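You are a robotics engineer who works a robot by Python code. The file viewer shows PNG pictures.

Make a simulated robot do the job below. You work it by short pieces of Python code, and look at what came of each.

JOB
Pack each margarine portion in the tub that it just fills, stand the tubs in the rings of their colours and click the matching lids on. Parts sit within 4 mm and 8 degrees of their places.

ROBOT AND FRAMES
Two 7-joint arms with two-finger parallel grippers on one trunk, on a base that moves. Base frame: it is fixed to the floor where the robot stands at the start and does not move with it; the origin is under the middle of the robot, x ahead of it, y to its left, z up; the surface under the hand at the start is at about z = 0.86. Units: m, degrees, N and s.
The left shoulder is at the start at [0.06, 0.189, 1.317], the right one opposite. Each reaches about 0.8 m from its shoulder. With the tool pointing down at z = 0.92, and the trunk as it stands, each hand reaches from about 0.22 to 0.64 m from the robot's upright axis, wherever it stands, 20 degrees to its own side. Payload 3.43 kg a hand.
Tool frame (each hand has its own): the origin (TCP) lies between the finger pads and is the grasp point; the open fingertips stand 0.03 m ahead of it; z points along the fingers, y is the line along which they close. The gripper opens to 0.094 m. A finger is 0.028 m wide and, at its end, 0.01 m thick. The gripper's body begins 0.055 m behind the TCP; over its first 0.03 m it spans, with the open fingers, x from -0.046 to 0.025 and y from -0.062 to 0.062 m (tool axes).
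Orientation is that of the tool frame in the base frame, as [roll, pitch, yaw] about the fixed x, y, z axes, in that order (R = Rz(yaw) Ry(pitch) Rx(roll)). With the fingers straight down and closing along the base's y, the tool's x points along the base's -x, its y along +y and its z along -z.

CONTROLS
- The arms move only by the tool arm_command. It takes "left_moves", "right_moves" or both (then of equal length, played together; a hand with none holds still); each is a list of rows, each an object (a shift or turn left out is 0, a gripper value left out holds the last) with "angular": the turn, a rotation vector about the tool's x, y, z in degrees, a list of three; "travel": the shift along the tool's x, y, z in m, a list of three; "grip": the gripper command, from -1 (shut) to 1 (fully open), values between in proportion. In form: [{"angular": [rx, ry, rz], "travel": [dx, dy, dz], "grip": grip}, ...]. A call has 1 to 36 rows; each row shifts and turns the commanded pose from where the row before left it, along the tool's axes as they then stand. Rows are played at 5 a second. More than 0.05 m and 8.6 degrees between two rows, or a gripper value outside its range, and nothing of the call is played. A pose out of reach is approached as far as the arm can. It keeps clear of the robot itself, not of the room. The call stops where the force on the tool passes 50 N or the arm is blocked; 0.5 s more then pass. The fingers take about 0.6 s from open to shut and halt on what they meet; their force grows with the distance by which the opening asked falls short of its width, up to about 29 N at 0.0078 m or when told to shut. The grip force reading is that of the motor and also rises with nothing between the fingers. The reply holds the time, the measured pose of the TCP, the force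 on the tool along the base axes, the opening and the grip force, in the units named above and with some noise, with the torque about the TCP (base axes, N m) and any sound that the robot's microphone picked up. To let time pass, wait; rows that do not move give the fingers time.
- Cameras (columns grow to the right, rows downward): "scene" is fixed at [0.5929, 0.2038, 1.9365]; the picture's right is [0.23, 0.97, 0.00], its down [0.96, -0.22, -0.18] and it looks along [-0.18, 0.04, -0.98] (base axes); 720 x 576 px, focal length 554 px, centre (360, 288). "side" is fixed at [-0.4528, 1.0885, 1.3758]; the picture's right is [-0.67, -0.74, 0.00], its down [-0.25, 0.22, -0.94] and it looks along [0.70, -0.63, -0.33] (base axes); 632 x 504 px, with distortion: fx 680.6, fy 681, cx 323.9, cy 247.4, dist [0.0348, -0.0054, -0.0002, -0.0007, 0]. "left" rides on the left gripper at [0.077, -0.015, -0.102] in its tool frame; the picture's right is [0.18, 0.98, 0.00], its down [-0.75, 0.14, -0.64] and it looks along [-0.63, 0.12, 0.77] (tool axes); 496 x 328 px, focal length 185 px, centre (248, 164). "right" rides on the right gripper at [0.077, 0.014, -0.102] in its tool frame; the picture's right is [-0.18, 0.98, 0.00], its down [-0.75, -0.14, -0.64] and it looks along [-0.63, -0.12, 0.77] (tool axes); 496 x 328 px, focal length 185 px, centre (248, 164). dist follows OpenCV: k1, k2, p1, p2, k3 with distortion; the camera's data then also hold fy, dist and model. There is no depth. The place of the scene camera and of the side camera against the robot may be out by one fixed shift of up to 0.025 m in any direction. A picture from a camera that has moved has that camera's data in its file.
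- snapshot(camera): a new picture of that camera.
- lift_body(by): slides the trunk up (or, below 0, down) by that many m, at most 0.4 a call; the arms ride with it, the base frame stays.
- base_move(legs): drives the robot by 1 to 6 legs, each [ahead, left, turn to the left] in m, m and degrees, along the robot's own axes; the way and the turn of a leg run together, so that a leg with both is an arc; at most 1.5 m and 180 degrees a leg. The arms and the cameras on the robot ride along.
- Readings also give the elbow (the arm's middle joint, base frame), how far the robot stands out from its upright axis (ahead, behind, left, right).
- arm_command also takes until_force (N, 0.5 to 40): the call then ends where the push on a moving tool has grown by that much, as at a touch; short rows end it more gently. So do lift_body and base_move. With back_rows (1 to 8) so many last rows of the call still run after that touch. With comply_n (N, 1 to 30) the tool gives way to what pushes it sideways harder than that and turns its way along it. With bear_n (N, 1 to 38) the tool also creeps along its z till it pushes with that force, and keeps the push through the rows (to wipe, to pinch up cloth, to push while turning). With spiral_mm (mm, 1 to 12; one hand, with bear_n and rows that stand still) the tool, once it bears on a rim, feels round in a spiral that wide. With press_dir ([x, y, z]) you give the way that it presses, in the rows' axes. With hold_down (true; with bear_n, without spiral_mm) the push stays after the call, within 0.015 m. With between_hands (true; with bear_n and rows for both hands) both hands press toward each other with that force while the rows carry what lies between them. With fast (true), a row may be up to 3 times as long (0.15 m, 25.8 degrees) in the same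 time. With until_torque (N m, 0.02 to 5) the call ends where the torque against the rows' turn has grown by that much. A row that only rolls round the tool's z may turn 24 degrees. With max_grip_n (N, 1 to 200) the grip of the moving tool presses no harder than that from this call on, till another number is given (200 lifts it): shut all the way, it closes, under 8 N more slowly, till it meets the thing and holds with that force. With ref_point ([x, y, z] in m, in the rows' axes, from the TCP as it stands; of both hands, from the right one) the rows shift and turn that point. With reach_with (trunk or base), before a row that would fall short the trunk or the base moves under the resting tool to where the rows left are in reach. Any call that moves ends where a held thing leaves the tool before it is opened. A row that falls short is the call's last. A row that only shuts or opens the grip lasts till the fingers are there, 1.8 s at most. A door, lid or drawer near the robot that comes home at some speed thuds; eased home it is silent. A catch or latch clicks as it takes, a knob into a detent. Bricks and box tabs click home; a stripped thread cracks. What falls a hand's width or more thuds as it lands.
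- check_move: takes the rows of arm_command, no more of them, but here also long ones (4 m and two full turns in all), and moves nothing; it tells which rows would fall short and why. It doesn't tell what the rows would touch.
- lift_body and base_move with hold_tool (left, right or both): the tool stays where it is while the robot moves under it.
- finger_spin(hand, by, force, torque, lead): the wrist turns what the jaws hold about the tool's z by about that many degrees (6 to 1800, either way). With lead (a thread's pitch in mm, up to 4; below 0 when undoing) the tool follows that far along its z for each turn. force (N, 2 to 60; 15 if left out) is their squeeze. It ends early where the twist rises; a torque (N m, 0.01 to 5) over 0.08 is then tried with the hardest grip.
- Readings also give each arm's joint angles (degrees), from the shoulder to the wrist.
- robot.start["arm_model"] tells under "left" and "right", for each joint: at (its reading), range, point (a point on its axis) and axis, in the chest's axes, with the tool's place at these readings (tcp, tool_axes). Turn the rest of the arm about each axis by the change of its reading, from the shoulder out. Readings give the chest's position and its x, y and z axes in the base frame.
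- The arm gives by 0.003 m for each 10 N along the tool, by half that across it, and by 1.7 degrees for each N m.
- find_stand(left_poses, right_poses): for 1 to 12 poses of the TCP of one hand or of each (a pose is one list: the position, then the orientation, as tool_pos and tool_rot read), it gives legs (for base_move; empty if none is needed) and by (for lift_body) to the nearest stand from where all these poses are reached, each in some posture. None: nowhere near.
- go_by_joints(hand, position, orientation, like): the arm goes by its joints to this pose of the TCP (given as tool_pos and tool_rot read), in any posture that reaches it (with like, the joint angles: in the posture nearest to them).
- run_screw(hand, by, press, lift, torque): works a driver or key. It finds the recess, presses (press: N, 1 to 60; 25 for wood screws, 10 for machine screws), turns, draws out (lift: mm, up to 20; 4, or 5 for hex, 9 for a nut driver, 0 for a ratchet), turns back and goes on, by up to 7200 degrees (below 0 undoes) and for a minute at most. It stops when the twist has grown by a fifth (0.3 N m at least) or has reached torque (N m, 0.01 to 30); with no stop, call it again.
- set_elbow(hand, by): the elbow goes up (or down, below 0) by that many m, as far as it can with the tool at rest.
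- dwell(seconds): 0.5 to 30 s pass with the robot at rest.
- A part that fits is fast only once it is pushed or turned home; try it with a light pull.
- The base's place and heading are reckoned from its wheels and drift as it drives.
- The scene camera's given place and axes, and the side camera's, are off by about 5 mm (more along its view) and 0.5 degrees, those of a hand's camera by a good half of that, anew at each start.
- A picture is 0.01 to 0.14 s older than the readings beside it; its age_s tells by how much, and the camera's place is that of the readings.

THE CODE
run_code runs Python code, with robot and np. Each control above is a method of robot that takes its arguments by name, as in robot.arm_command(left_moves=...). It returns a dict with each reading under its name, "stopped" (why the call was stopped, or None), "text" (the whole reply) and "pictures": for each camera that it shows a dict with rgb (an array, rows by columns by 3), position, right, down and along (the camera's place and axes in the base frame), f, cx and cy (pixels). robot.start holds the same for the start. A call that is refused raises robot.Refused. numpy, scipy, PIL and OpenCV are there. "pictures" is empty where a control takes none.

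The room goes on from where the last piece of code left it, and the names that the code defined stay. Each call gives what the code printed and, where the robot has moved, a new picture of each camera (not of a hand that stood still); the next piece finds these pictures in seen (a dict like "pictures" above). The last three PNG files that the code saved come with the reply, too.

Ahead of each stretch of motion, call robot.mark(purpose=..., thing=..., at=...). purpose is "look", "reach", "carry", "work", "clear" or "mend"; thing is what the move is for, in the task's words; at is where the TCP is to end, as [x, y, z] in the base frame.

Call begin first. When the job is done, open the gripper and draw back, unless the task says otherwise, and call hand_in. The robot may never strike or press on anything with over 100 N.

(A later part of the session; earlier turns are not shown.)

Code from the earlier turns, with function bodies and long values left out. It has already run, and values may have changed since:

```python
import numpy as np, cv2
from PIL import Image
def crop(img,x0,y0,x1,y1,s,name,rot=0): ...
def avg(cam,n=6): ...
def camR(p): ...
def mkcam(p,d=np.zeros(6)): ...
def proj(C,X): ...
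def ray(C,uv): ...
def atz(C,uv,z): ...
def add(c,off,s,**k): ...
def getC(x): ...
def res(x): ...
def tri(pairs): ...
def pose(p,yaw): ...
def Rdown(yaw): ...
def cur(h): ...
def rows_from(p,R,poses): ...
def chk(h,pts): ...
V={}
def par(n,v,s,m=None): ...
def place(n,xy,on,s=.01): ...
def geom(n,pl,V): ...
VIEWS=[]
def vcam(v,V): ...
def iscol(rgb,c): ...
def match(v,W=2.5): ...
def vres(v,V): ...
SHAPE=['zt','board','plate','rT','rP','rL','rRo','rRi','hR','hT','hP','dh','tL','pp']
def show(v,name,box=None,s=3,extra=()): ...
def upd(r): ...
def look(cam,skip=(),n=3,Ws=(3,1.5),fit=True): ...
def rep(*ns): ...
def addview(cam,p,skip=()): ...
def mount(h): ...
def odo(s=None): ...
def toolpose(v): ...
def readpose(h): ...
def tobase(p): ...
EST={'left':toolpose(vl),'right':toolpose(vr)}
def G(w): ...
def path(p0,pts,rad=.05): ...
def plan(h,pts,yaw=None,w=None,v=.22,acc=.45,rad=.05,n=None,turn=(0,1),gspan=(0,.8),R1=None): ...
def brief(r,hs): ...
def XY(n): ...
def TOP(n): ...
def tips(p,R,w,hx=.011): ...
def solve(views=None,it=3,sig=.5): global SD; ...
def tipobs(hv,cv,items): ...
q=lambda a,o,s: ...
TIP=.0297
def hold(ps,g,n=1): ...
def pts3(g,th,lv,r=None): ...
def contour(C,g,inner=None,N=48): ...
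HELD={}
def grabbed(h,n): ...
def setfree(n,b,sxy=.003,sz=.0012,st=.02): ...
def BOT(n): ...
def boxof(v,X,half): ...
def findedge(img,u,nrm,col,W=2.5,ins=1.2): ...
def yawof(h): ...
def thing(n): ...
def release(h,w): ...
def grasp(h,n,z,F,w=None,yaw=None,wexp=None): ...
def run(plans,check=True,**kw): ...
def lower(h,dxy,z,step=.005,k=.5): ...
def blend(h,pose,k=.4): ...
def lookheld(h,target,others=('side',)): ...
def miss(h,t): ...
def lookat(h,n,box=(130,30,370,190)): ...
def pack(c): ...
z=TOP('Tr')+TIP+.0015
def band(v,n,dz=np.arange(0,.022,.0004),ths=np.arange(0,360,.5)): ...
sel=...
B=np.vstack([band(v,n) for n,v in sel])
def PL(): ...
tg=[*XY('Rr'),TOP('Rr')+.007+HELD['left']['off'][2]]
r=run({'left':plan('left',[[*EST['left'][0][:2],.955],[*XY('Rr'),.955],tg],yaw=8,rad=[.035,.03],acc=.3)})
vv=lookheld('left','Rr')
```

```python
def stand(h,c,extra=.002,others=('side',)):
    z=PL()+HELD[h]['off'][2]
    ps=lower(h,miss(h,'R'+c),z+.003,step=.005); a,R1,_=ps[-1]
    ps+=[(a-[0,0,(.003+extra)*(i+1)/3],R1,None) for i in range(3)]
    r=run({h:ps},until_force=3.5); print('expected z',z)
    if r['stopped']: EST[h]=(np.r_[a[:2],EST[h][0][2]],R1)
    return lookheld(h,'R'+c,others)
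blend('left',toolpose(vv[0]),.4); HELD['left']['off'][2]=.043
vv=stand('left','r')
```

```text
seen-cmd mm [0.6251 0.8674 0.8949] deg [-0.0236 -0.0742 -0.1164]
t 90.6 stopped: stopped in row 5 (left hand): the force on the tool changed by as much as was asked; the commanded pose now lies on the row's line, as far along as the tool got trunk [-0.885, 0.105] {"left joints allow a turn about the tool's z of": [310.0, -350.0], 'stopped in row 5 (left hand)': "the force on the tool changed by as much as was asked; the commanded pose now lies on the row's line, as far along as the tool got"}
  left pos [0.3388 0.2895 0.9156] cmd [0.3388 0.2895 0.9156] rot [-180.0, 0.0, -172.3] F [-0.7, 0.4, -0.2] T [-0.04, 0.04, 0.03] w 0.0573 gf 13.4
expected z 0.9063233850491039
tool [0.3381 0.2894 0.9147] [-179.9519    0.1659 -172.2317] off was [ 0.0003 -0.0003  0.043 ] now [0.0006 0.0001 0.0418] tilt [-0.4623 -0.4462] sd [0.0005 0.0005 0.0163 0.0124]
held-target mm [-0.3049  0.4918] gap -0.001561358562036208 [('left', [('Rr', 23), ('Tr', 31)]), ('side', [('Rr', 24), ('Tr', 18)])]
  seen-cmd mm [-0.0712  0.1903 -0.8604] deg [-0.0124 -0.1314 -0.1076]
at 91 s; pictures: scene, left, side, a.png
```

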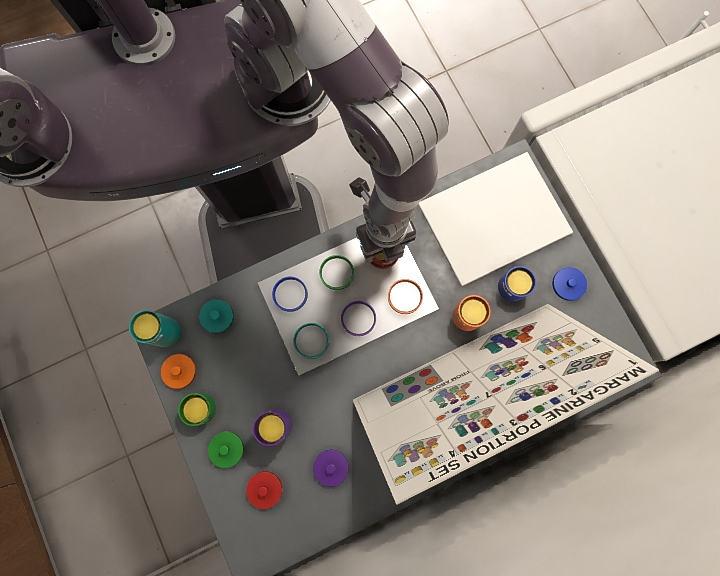

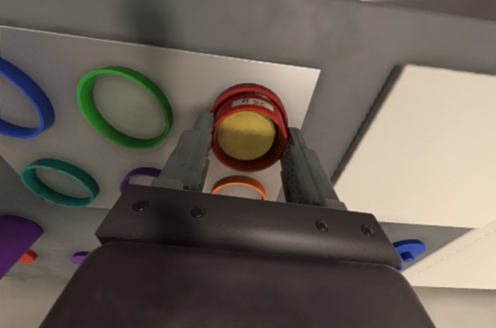

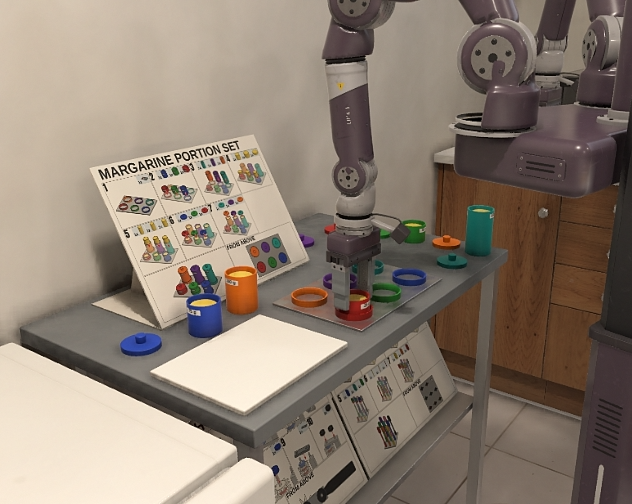

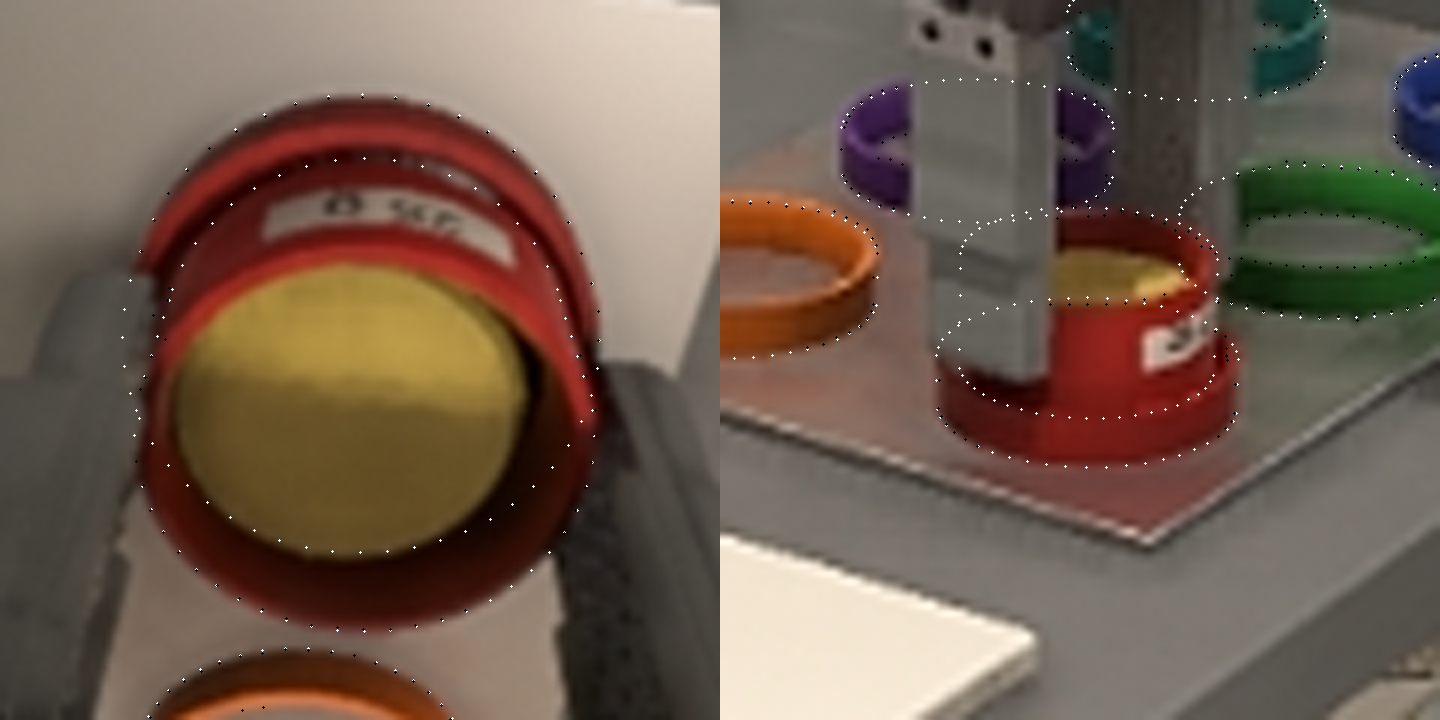

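```python
def rect(v,c,z,half=.045,px=700,gam=.7):
    C=vcam(v,V); a=np.linspace(-half,half,px); Yg,Xg=np.meshgrid(a,a)
    X=np.stack([c[0]+Xg,c[1]+Yg,np.full_like(Xg,z)],-1); u=proj(C,X)-.5
    im=cv2.remap(v['p'].get('rgbf',v['p']['rgb']).astype(np.float32),u[...,0].astype(np.float32),u[...,1].astype(np.float32),cv2.INTER_CUBIC)
    return (255*np.clip(im/255*1.3,0,1)**gam).astype(np.uint8)
def circ(im,c0,c,r,col,half=.045):
    px=im.shape[0]
    for t in np.linspace(0,2*np.pi,72,endpoint=False):
        cv2.circle(im,(int(round((c[1]-c0[1]+r*np.sin(t)+half)/2/half*(px-1))),int(round((c[0]-c0[0]+r*np.cos(t)+half)/2/half*(px-1)))),1,col,-1)
c0=XY('Rr'); ims=[]
for v in (VIEWS[-4],VIEWS[-2]):
    im=rect(v,c0,TOP('Rr')); circ(im,c0,c0,.0295,(0,255,255)); circ(im,c0,c0,.033,(0,255,255)); ims.append(im)
circ(ims[1],c0,XY('Tr'),.0275,(0,255,0))
Image.fromarray(np.hstack(ims)).save('a.png')
im=rect(VIEWS[-2],c0,TOP('Tr')); circ(im,c0,XY('Tr'),.0275,(0,255,0)); circ(im,c0,XY('Tr'),.025,(0,255,0))
c1=XY('Rg'); im2=rect(VIEWS[-2],c1,TOP('Rg')); circ(im2,c1,c1,.0295,(255,0,255)); circ(im2,c1,c1,.033,(255,0,255))
Image.fromarray(np.hstack([im,im2])).save('b.png')
for k in SHAPE+['bias_left','bias_side','bias_scene','bias_right','c_left']: print(k,V[k])
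```

```text
zt [0.8588]
board [0.0106]
plate [0.0045]
rT [0.0285]
rP [0.0234]
rL [0.0324]
rRo [0.0337]
rRi [0.03]
hR [0.0111]
hT [0.0263]
hP [0.0138]
dh [0.0152]
tL [0.0088]
pp [0.5182 0.846 ]
bias_left [-0.2836]
bias_side [-0.1066]
bias_scene [-0.1605]
bias_right [-0.365]
c_left [-0.0002 -0.0002  0.0013  0.0007  0.0022 -0.0016]
at 91 s; pictures: a.png, b.png
```

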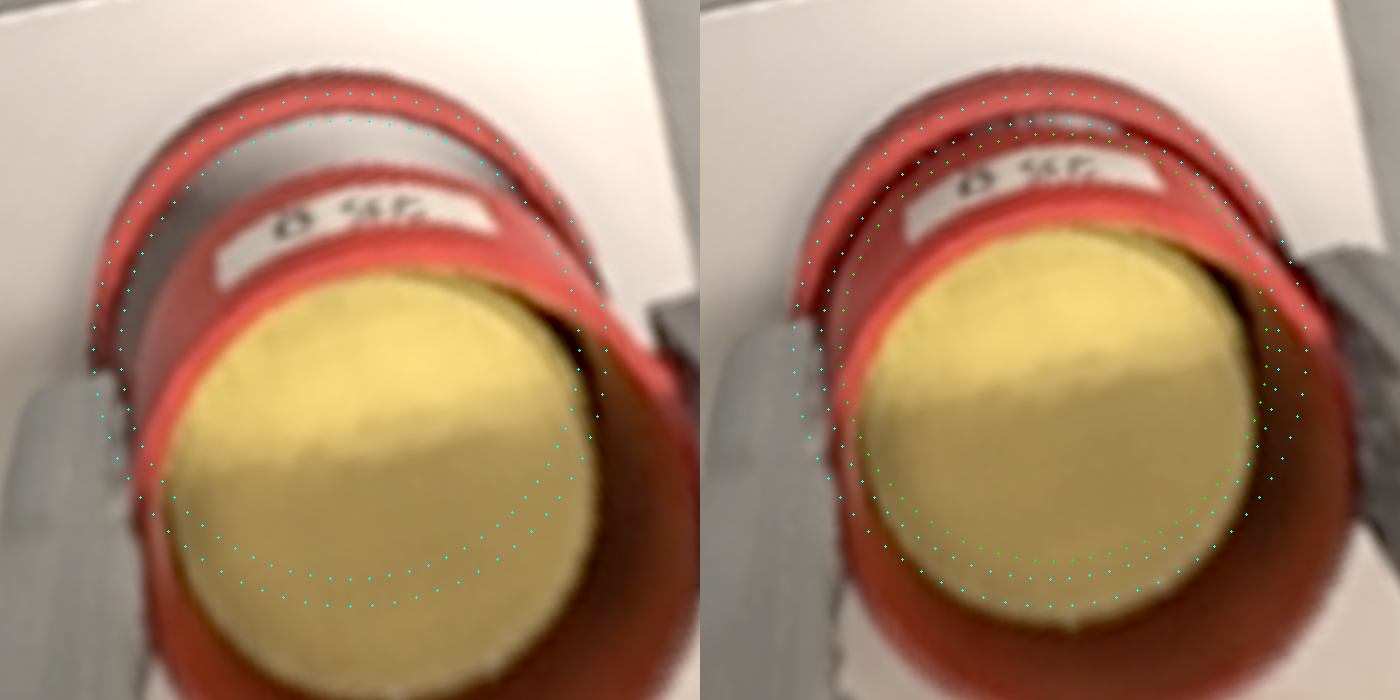

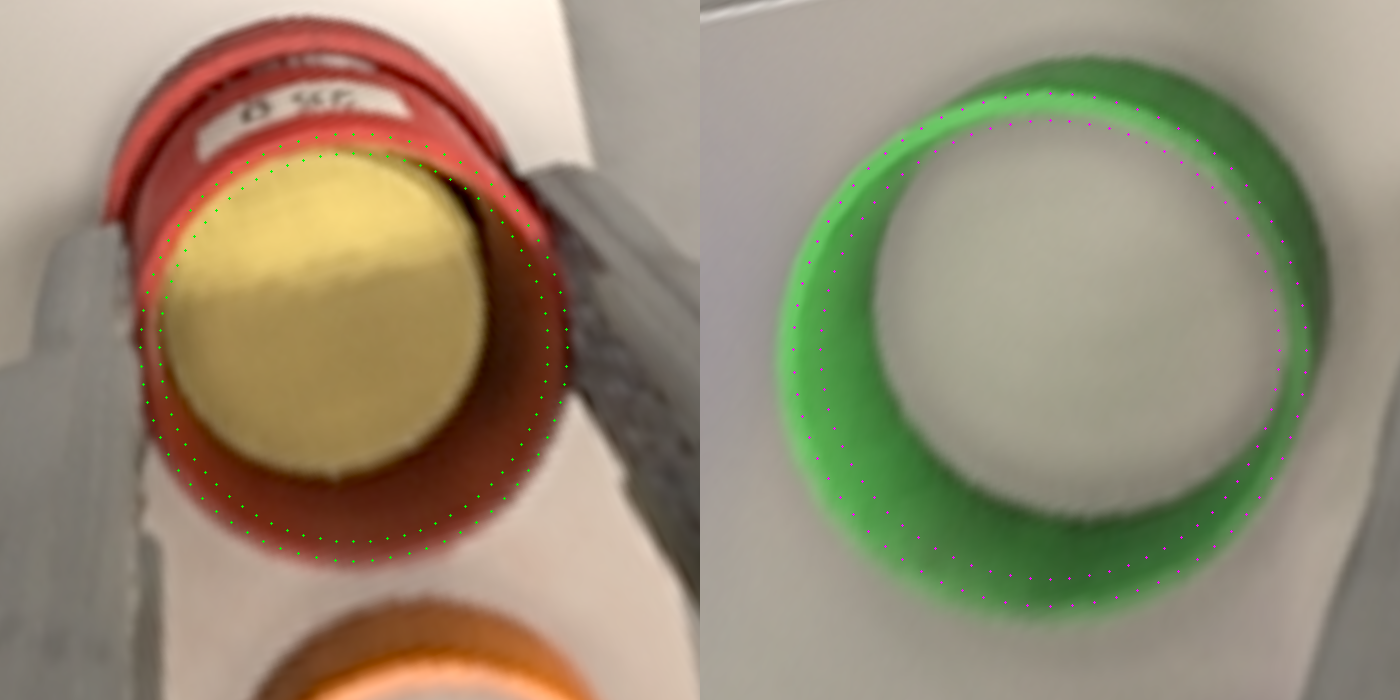

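```python
p,R=EST['left']; a=p+np.array([-.0011,-.0003,.0003]); z=PL()+.0418
ps=[(a,R,None)]+[(np.r_[a[:2],zz],R,None) for zz in np.linspace(a[2],z-.002,6)[1:]]
r=run({'left':ps},until_force=3.5)
if r['stopped']: EST['left']=(np.r_[a[:2],EST['left'][0][2]],R)
vv=lookheld('left','Rr')
```

```text
t 91.9 stopped: stopped in row 4 (left hand): the force on the tool changed by as much as was asked; the commanded pose now lies on the row's line, as far along as the tool got trunk [-0.885, 0.105] {"left joints allow a turn about the tool's z of": [310.0, -350.0], 'stopped in row 4 (left hand)': "the force on the tool changed by as much as was asked; the commanded pose now lies on the row's line, as far along as the tool got"}
  left pos [0.3374 0.289  0.9142] cmd [0.3374 0.289  0.9142] rot [-180.0, 0.0, -172.3] F [-0.1, -0.1, -0.7] T [-0.01, 0.02, 0.03] w 0.0573 gf 13.7
tool [0.3369 0.2887 0.9131] [-179.9538    0.2196 -172.2547] off was [0.0006 0.0001 0.0418] now [0.0006 0.0002 0.0419] tilt [ 0.2862 -0.5212] sd [0.0005 0.0005 0.0167 0.0124]
held-target mm [-1.4035 -0.0784] gap -0.003283667067549567 [('left', [('Rr', 25), ('Tr', 31)]), ('side', [('Rr', 23), ('Tr', 19)])]
  seen-cmd mm [-0.0734 -0.2453 -1.1397] deg [ 0.0017 -0.1317 -0.0876]
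at 92 s; pictures: scene, side, a.png
```

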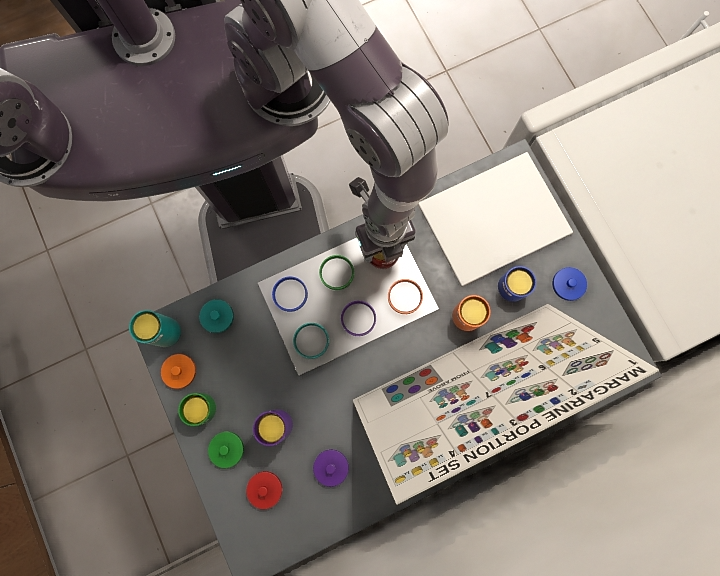

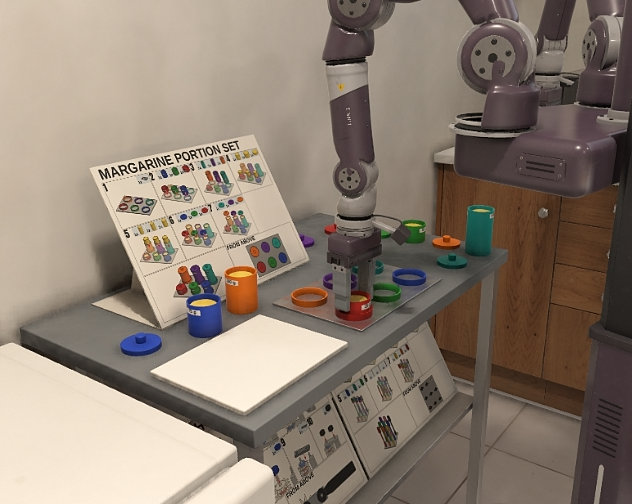

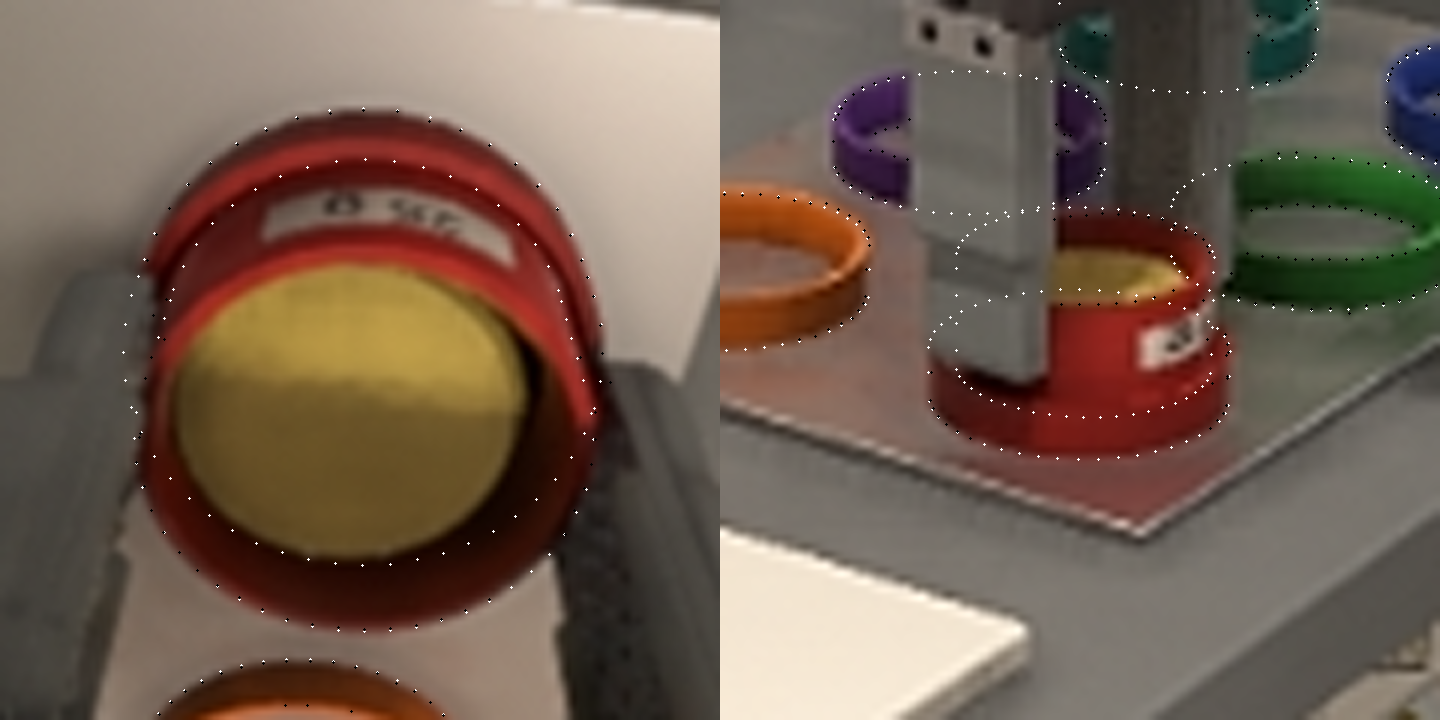

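```python
p,R=EST['left']
ps=[(p+[.0002,0,-.0013],R,None),(p+[.0004,0,-.0025],R,None)]; ps+=[ps[-1]]*3
r=run({'left':ps})
vv=lookheld('left','Rr')
```

```text
t 92.9 stopped: None trunk [-0.885, 0.105] {'left_mean force': [0.23, -0.33, -0.57], 'right_mean force': [0.21, -0.1, 0.3], "left joints allow a turn about the tool's z of": [310.0, -350.0]}
  left pos [0.3373 0.2897 0.9117] cmd [0.3374 0.2889 0.9112] rot [-180.0, 0.0, -172.3] F [0.4, -0.1, -0.1] T [-0.04, -0.04, 0.01] w 0.0573 gf 13.2
tool [0.3372 0.2894 0.9108] [-179.9301    0.1049 -172.2338] off was [0.0006 0.0002 0.0419] now [-0.0001  0.0002  0.0425] tilt [ 0.5735 -0.0509] sd [0.0005 0.0005 0.0171 0.0129]
held-target mm [-0.5611  0.6497] gap -0.006209771459659508 [('left', [('Rr', 25), ('Tr', 30)]), ('side', [('Rr', 18), ('Rr', 10), ('Tr', 15)])]
  seen-cmd mm [-0.1996  0.5485 -0.4585] deg [-0.038   0.0314 -0.0317]
at 93 s; pictures: scene, side, a.png
```

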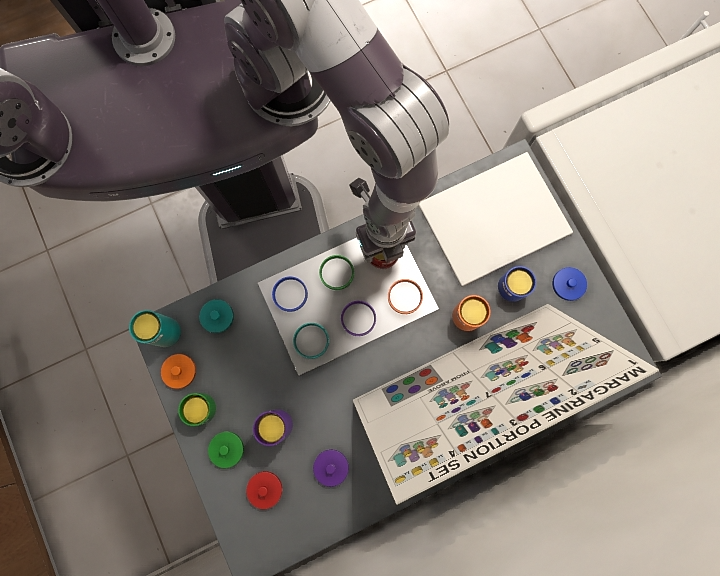

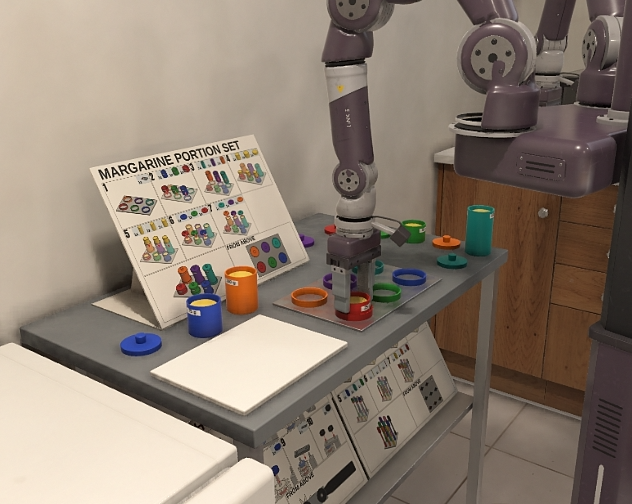

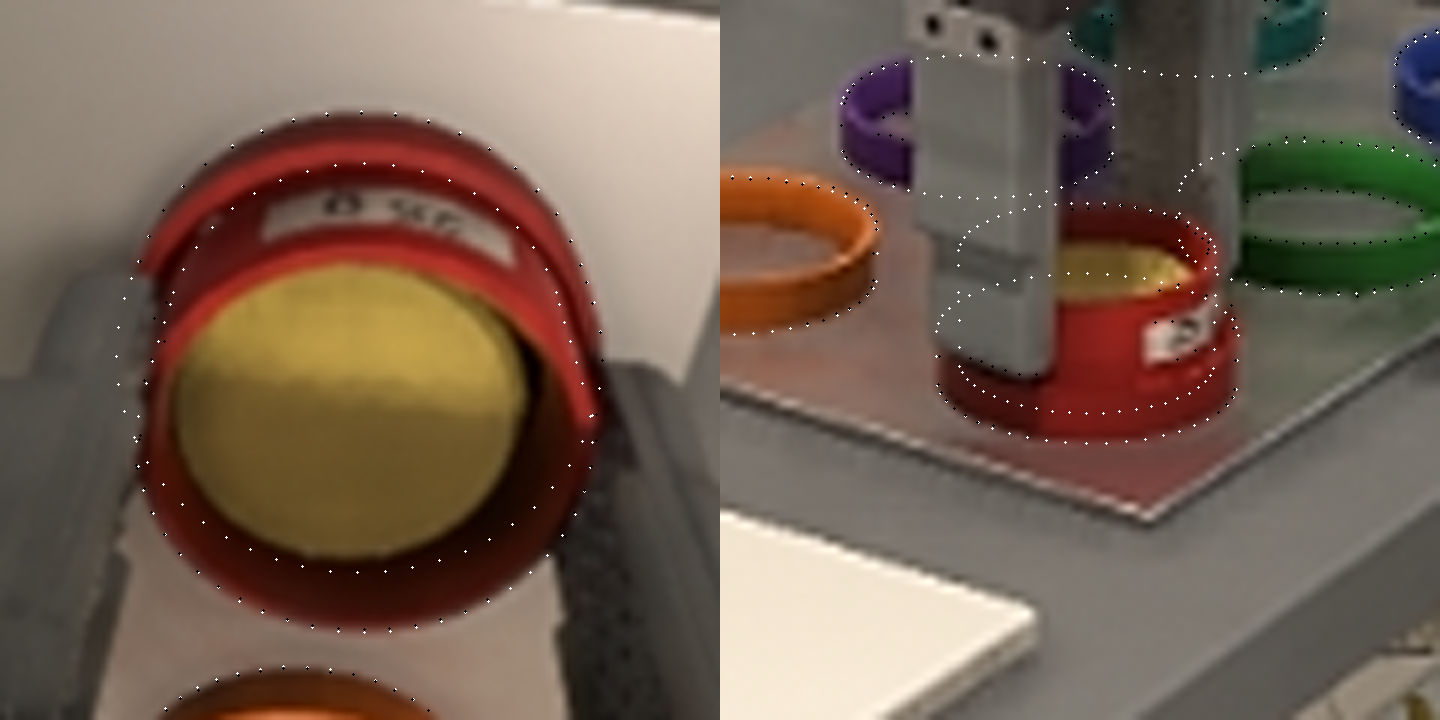

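```python
p,R=EST['left']; z=PL()+.042
ps=[(np.r_[p[:2]+np.array([.0001,-.0002]),zz],R,None) for zz in np.linspace(p[2],z,4)[1:]]; ps+=[ps[-1]]*2
r=run({'left':ps})
vv=lookheld('left','Rr')
```

```text
t 94.1 stopped: None trunk [-0.885, 0.105] {'left_mean force': [0.02, -1.42, 4.32], 'right_mean force': [-0.08, -0.07, 0.29], "left joints allow a turn about the tool's z of": [310.0, -350.0]}
  left pos [0.3372 0.2897 0.9079] cmd [0.3374 0.2889 0.9054] rot [180.0, 0.3, -172.3] F [-0.4, 1.0, 5.1] T [0.08, -0.08, 0.04] w 0.0573 gf 13.3
tool [0.3371 0.2894 0.907 ] [-179.9153    0.2849 -172.2855] off was [-0.0001  0.0002  0.0425] now [0.0003 0.0002 0.0421] tilt [ 0.1195 -0.5051] sd [0.0005 0.0004 0.0162 0.0122]
held-target mm [-0.8255  0.6381] gap -0.00976047236331068 [('left', [('Rr', 27), ('Rr', 11), ('Tr', 30)]), ('side', [('Rr', 17), ('Rr', 14), ('Tr', 18)])]
  seen-cmd mm [-0.2544  0.5435  1.5528] deg [-0.0132 -0.1616 -0.0708]
at 94 s; pictures: scene, left, side, a.png
```

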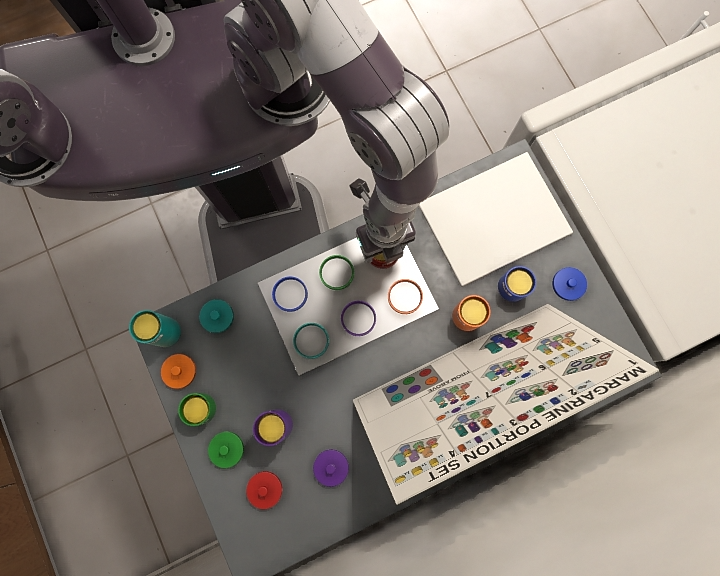

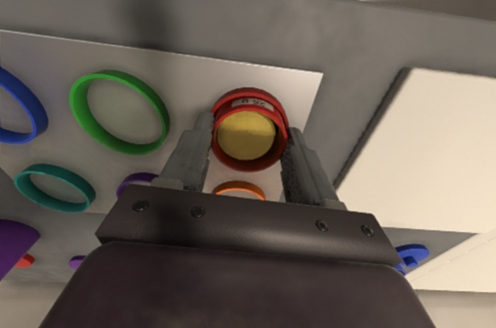

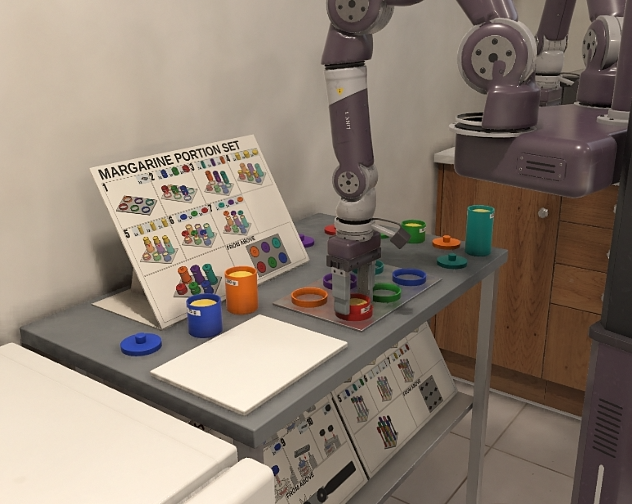

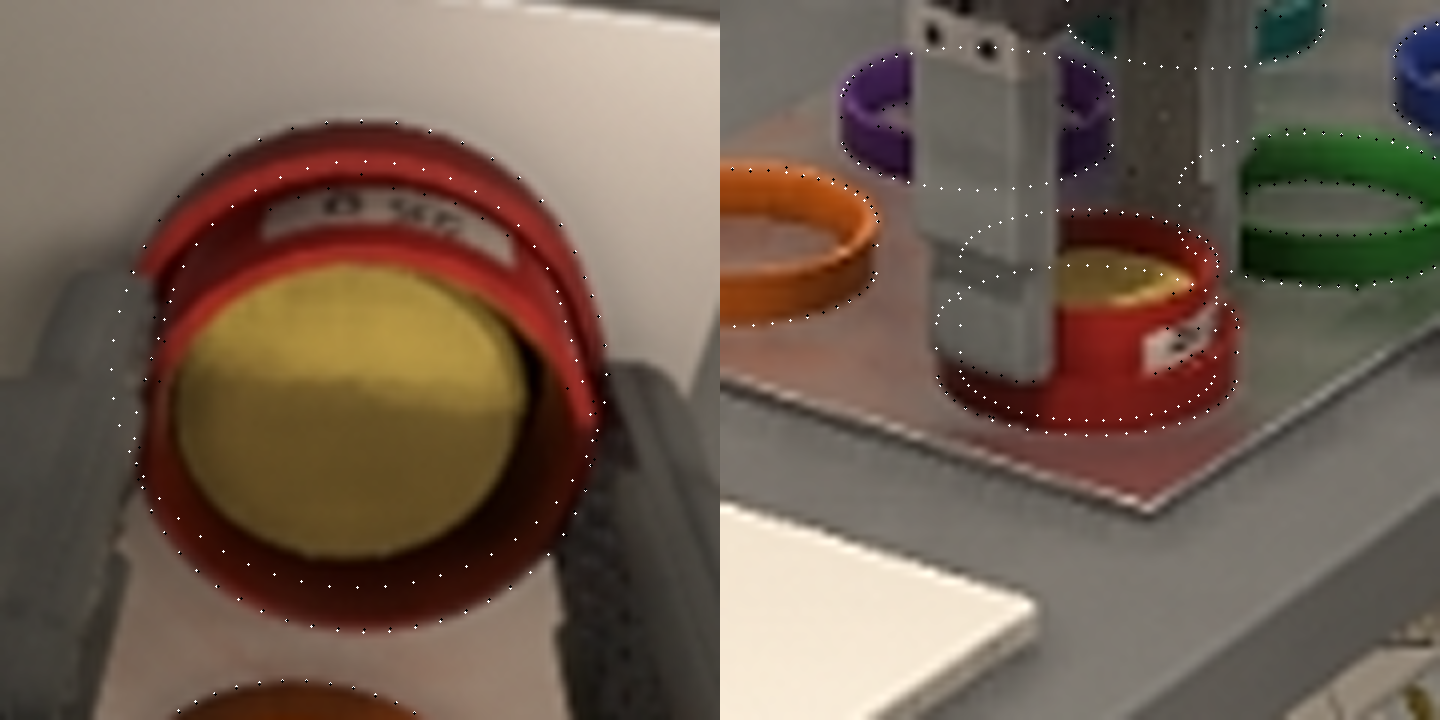

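```python
def setdown(h,c,w=.072):
    xy=BOT('T'+c)[:2]; release(h,w); place('T'+c,xy,'plate2',.001)
par('plate2',.0058,.0008)
def PL(): return V['zt'][0]+V['plate2'][0]
setdown('left','r')
tg=[*XY('Tb'),TOP('Tb')+TIP+.010]
robot.mark(purpose='reach',thing=thing('Tb'),at=tobase([*XY('Tb'),TOP('Tb')+TIP-.022]))
r=run({'left':plan('left',[[*EST['left'][0][:2],.985],[.40,.45,.99],[*XY('Tb'),.985],tg],yaw=45,w=.074,rad=[.05,.05,.025],turn=(.1,.9))})
vl=lookat('left','Tb')
```

```text
t 95.9 stopped: None trunk [-0.885, 0.105] {'left_mean force': [-0.09, -0.13, 0.08], 'right_mean force': [0.13, 0.3, -0.09], "left joints allow a turn about the tool's z of": [310.0, -350.0]}
  left pos [0.3364 0.2895 0.9073] cmd [0.3373 0.2891 0.906 ] rot [180.0, 0.0, -172.2] F [-0.2, -0.1, -0.5] T [-0.01, -0.02, 0.01] w 0.0721 gf 0.1
t 98.5 stopped: None trunk [-0.885, 0.105] {"left joints allow a turn about the tool's z of": [170.0, -170.0]}
  left pos [0.4659 0.5172 0.9572] cmd [0.4661 0.5186 0.9554] rot [179.6, -0.2, -134.8] F [0.0, 0.1, -0.5] T [0.0, 0.01, -0.01] w 0.0721 gf 0.0
left view 46 n 130 med 0.38 [-0.0003 -0.0009  0.0001 -0.0031 -0.0002  0.0016]
  seen-cmd mm [ 0.5527 -0.9597  0.223 ] deg [0.2211 0.3131 0.1613]
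Tb [0.4661 0.5186] 0.9157837597393339 est [0.4663 0.5182 0.9555]
at 98 s; pictures: scene, left, side, a.png
```

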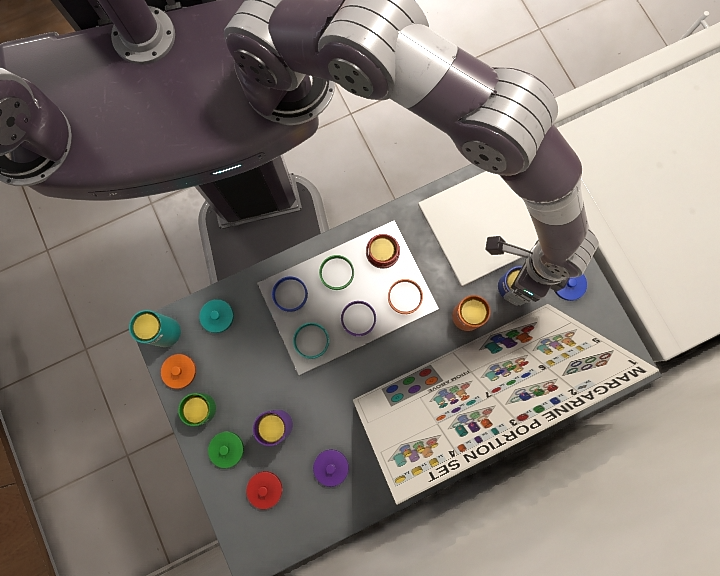

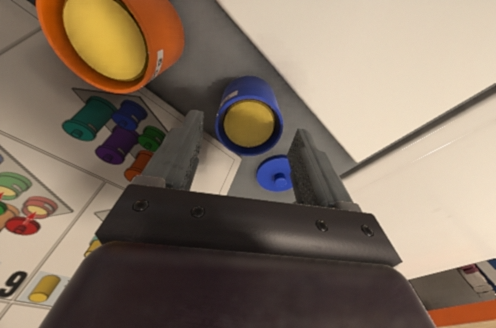

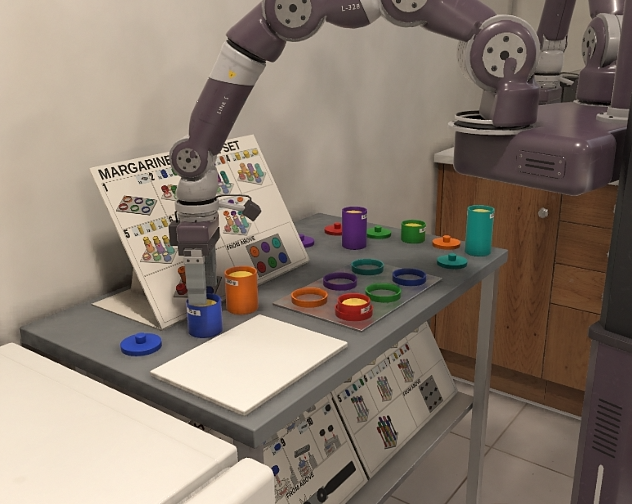

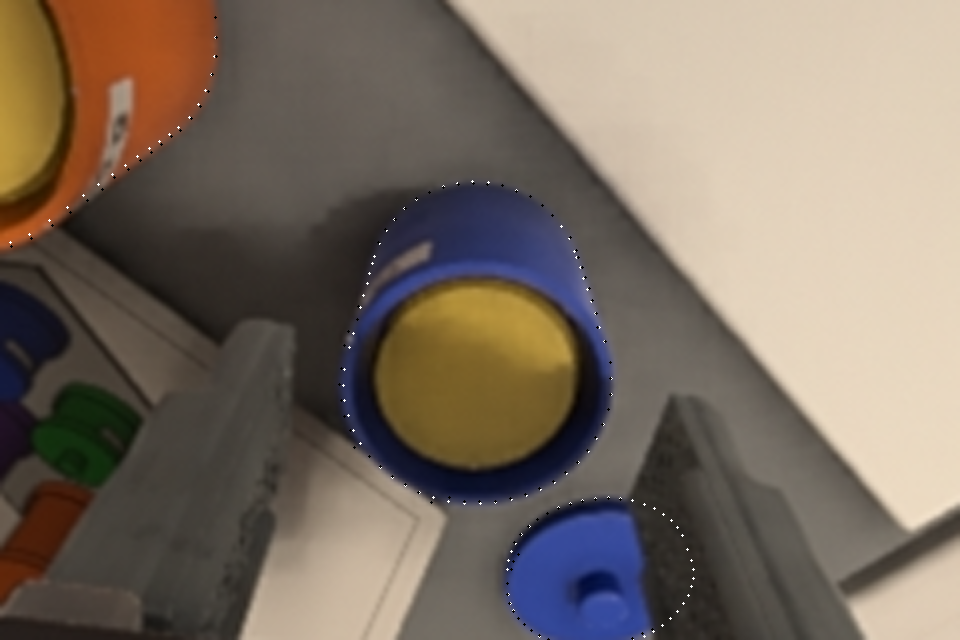

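```python
grasp('left','Tb',TOP('Tb')+TIP-.020,14,yaw=45,wexp=.057)
tg=[*XY('Rb'),TOP('Rb')+.006+HELD['left']['off'][2]]
robot.mark(purpose='carry',thing=thing('Tb'),at=tobase([*XY('Rb'),PL()+HELD['left']['off'][2]]))
r=run({'left':plan('left',[[*EST['left'][0][:2],.98],[.40,.46,.99],[*XY('Rb'),.975],tg],yaw=-48,rad=[.035,.05,.028],acc=.3,turn=(.1,.92))})
vv=lookheld('left','Rb',others=('side','scene'))
```

```text
t 101.1 stopped: None trunk [-0.889, 0.101] {"left joints allow a turn about the tool's z of": [170.0, -170.0]}
  left pos [0.4658 0.5171 0.9262] cmd [0.4661 0.5186 0.9255] rot [-179.9, -0.3, -135.0] F [-0.1, 0.7, -0.2] T [0.03, -0.02, 0.0] w 0.0573 gf 12.7
t 105.8 stopped: None trunk [-0.889, 0.101] {"left joints allow a turn about the tool's z of": [310.0, -360.0]}
  left pos [0.3794 0.0915 0.946 ] cmd [0.3782 0.0932 0.9472] rot [-179.8, -0.2, 132.2] F [1.4, 1.0, -1.7] T [-0.01, -0.01, 0.01] w 0.0573 gf 12.9
tool [0.3788 0.0923 0.9458] [-179.7737   -0.157   132.1902] off was [-0.     -0.      0.0666] now [-0.0011  0.      0.0639] tilt [0.2688 0.132 ] sd [0.0004 0.0004 0.0072 0.0067]
held-target mm [ 1.0602 -1.8216] gap 0.007280261320170789 [('left', [('Rb', 29), ('Rb', 19), ('Tb', 54)]), ('side', [('Rb', 36), ('Rb', 28), ('Tb', 47)]), ('scene', [('Rb', 15), ('Rb', 11), ('Tb', 8)])]
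  seen-cmd mm [ 0.5816 -0.9029 -1.3771] deg [-0.0352  0.2732  0.1905]
at 106 s; pictures: scene, left, side, a.png
```

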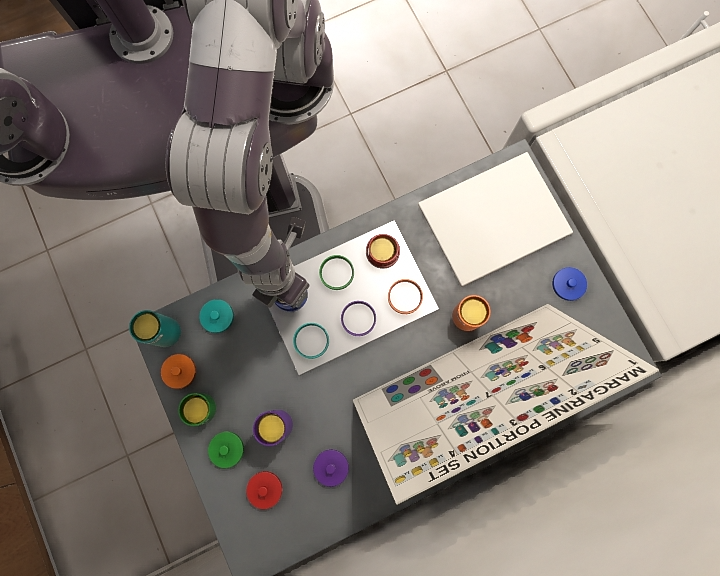

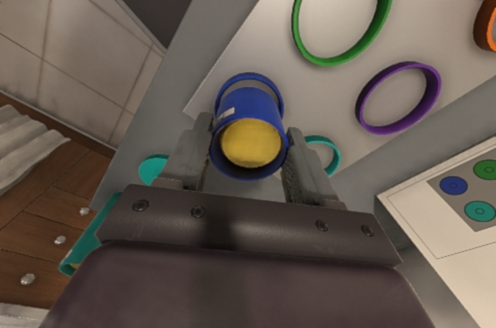

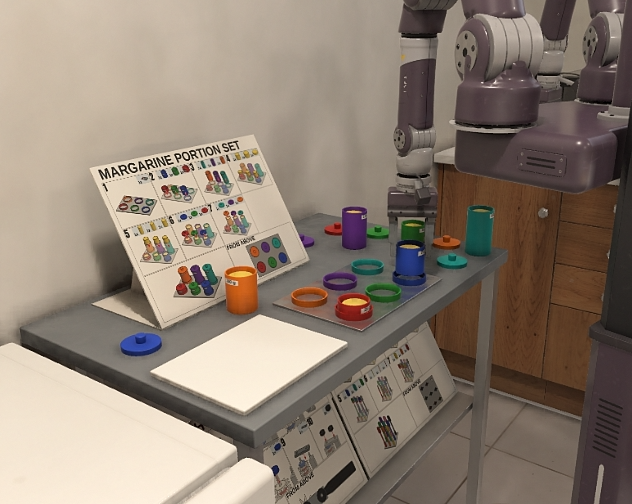

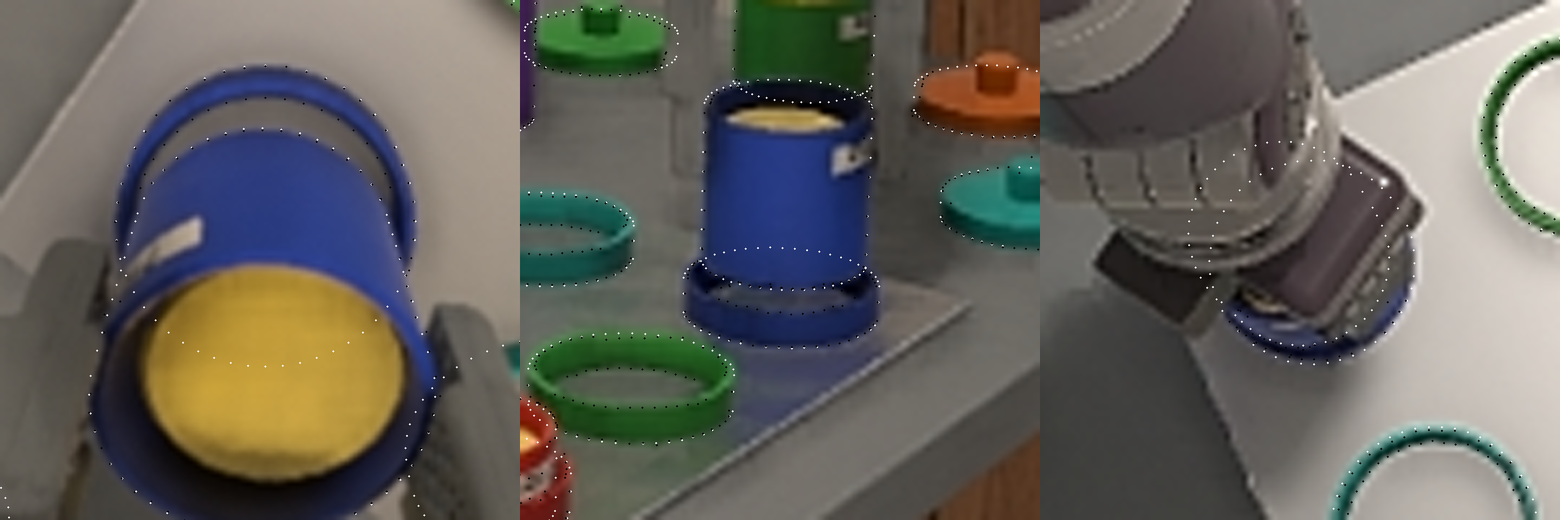

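```python
def stand(h,c,others=('side',)):
    z=PL()+HELD[h]['off'][2]
    ps=lower(h,miss(h,'R'+c),z+.002,step=.0035); a,R1,_=ps[-1]
    ps+=[(a-[0,0,.0015*(i+1)],R1,None) for i in range(2)]
    r=run({h:ps},until_force=7); print('expected z',z)
    if r['stopped']: EST[h]=(np.r_[a[:2],EST[h][0][2]-.0007],R1)
    return lookheld(h,'R'+c,others)
blend('left',toolpose(vv[0]),.3)
vv=stand('left','b')
```

```text
seen-cmd mm [ 0.349  -0.5417 -0.8263] deg [-0.0211  0.1639  0.1143]
t 108.2 stopped: stopped in row 8 (left hand): the force on the tool changed by as much as was asked; the commanded pose now lies on the row's line, as far along as the tool got trunk [-0.891, 0.099] {"left joints allow a turn about the tool's z of": [310.0, -360.0], 'stopped in row 8 (left hand)': "the force on the tool changed by as much as was asked; the commanded pose now lies on the row's line, as far along as the tool got"}
  left pos [0.378  0.0942 0.9297] cmd [0.378  0.0942 0.9297] rot [-179.9, -0.2, 132.2] F [-0.4, 0.1, -0.9] T [0.03, 0.02, 0.03] w 0.0573 gf 12.7
expected z 0.9279178506502248
tool [0.3778 0.095  0.9284] [-179.8065   -0.0229  132.1304] off was [-0.0011  0.      0.0639] now [-0.0008  0.0004  0.0639] tilt [-0.3458  0.1961] sd [0.0007 0.0006 0.0119 0.0104]
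held-target mm [0.3136 1.2785] gap -0.010127044056717716 [('left', [('Rb', 25), ('Tb', 40)]), ('side', [('Rb', 36), ('Tb', 52)])]
  seen-cmd mm [ 0.2679  0.9577 -0.5794] deg [-0.1025  0.0796  0.0201]
at 108 s; pictures: scene, left, side, a.png
```

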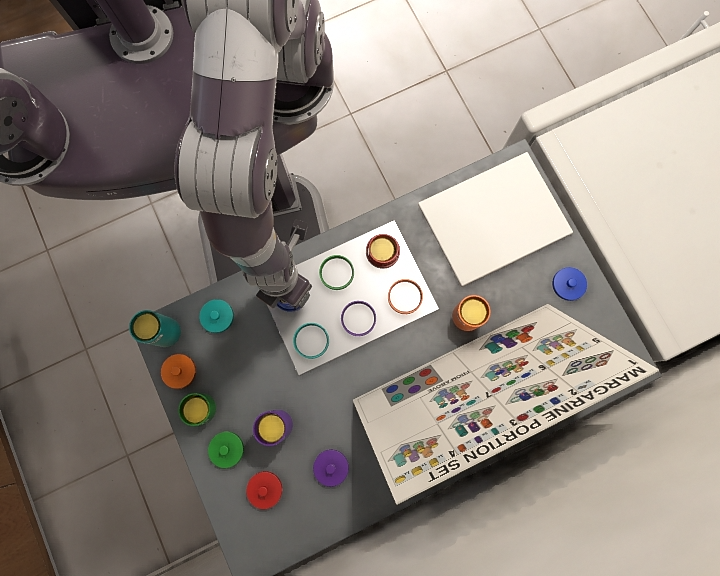

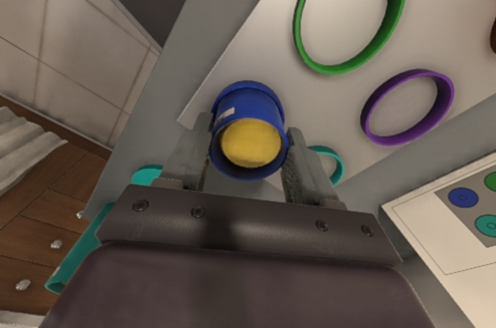

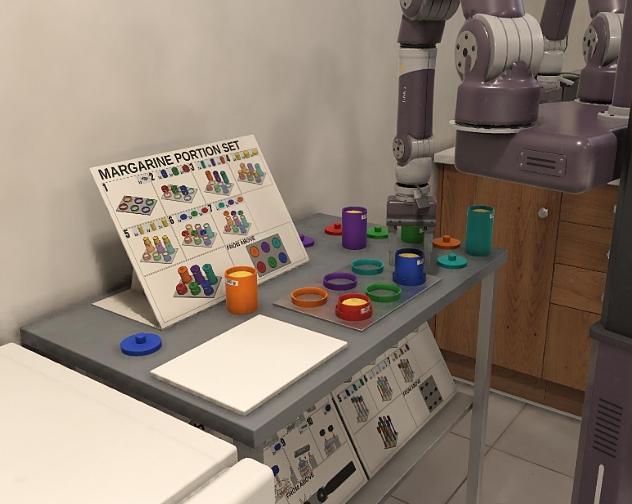

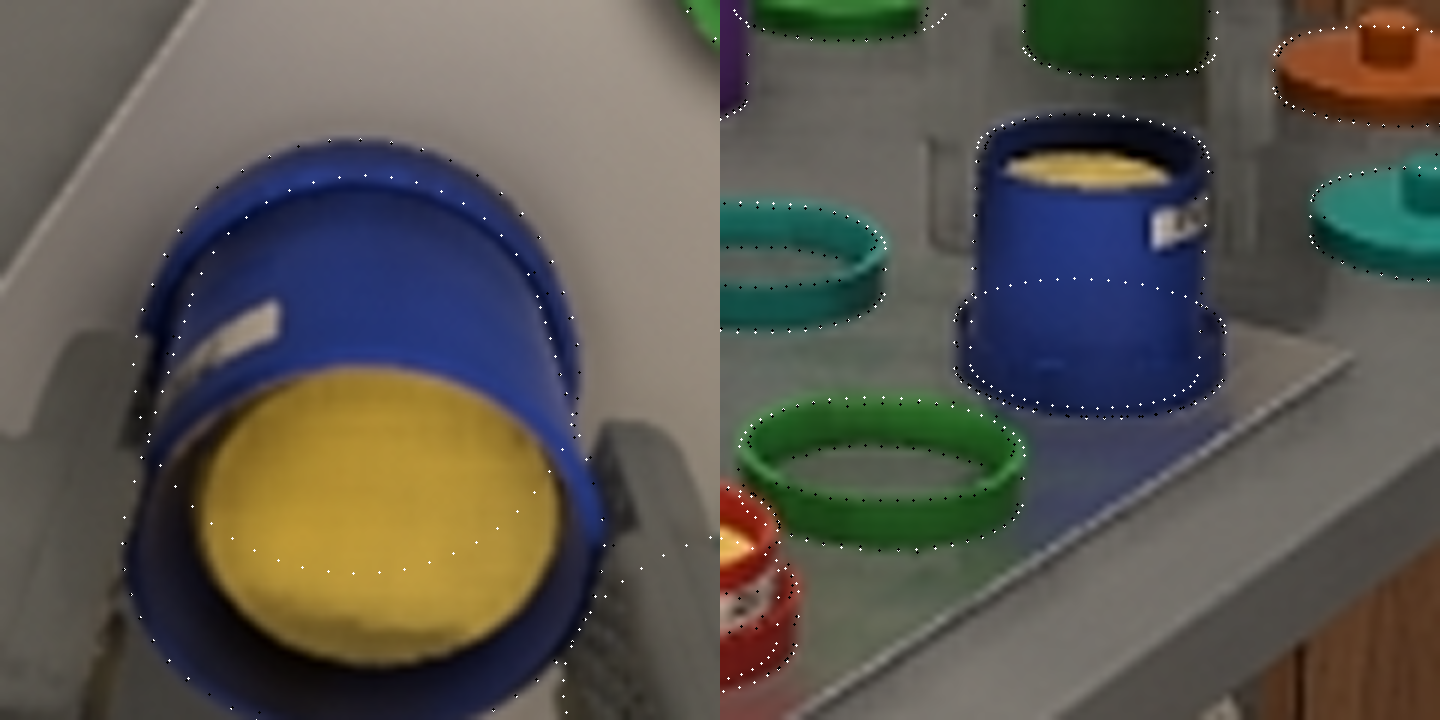

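```python
def setdown(h,c,w=.074):
    d=(XY('R'+c)-BOT('T'+c)[:2])*.7; n='T'+c; xy=BOT(n)[:2]; p,R=EST[h]; ps=[]
    if np.linalg.norm(d)>.0007: p=p+np.r_[d,0]; xy=xy+d; ps=[(p,R,None),(p,R,None)]
    robot.mark(purpose='clear',thing=thing(n),at=tobase(p))
    run({h:ps+[(p,R,G(w))]},check=False); del HELD[h]; place(n,xy,'plate2',.001)
setdown('left','b')
tg=[*XY('To'),TOP('To')+TIP+.010]
robot.mark(purpose='reach',thing=thing('To'),at=tobase([*XY('To'),TOP('To')+TIP-.02]))
r=run({'left':plan('left',[[*EST['left'][0][:2],.995],[*XY('To'),1.0],tg],yaw=45,rad=[.04,.028],turn=(.12,.9))})
vl=lookat('left','To')
```

```text
t 109.2 stopped: None trunk [-0.891, 0.099] {'left_mean force': [-0.01, 0.1, -0.39], 'right_mean force': [0.19, 0.24, -0.3], "left joints allow a turn about the tool's z of": [310.0, -360.0]}
  left pos [0.3792 0.0939 0.9306] cmd [0.3774 0.0936 0.9288] rot [180.0, 0.1, 132.2] F [0.5, 0.8, -0.1] T [0.01, 0.02, -0.05] w 0.0739 gf 0.0
t 114.2 stopped: None trunk [-0.891, 0.099] {"left joints allow a turn about the tool's z of": [180.0, -160.0]}
  left pos [0.5003 0.4158 0.9707] cmd [0.5006 0.4169 0.9708] rot [-179.8, 0.2, -135.0] F [-1.4, -0.5, 0.5] T [-0.01, -0.06, 0.04] w 0.0739 gf 0.0
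left view 52 n 61 med 0.457 [ 0.0001 -0.0002  0.0018  0.0002  0.0001 -0.    ]
  seen-cmd mm [ 0.7284  1.5365 -2.4742] deg [-0.1415 -0.2182  0.0829]
To [0.5006 0.4169] 0.9310811189016779 est [0.5009 0.4175 0.9698]
at 114 s; pictures: scene, left, side, a.png
```

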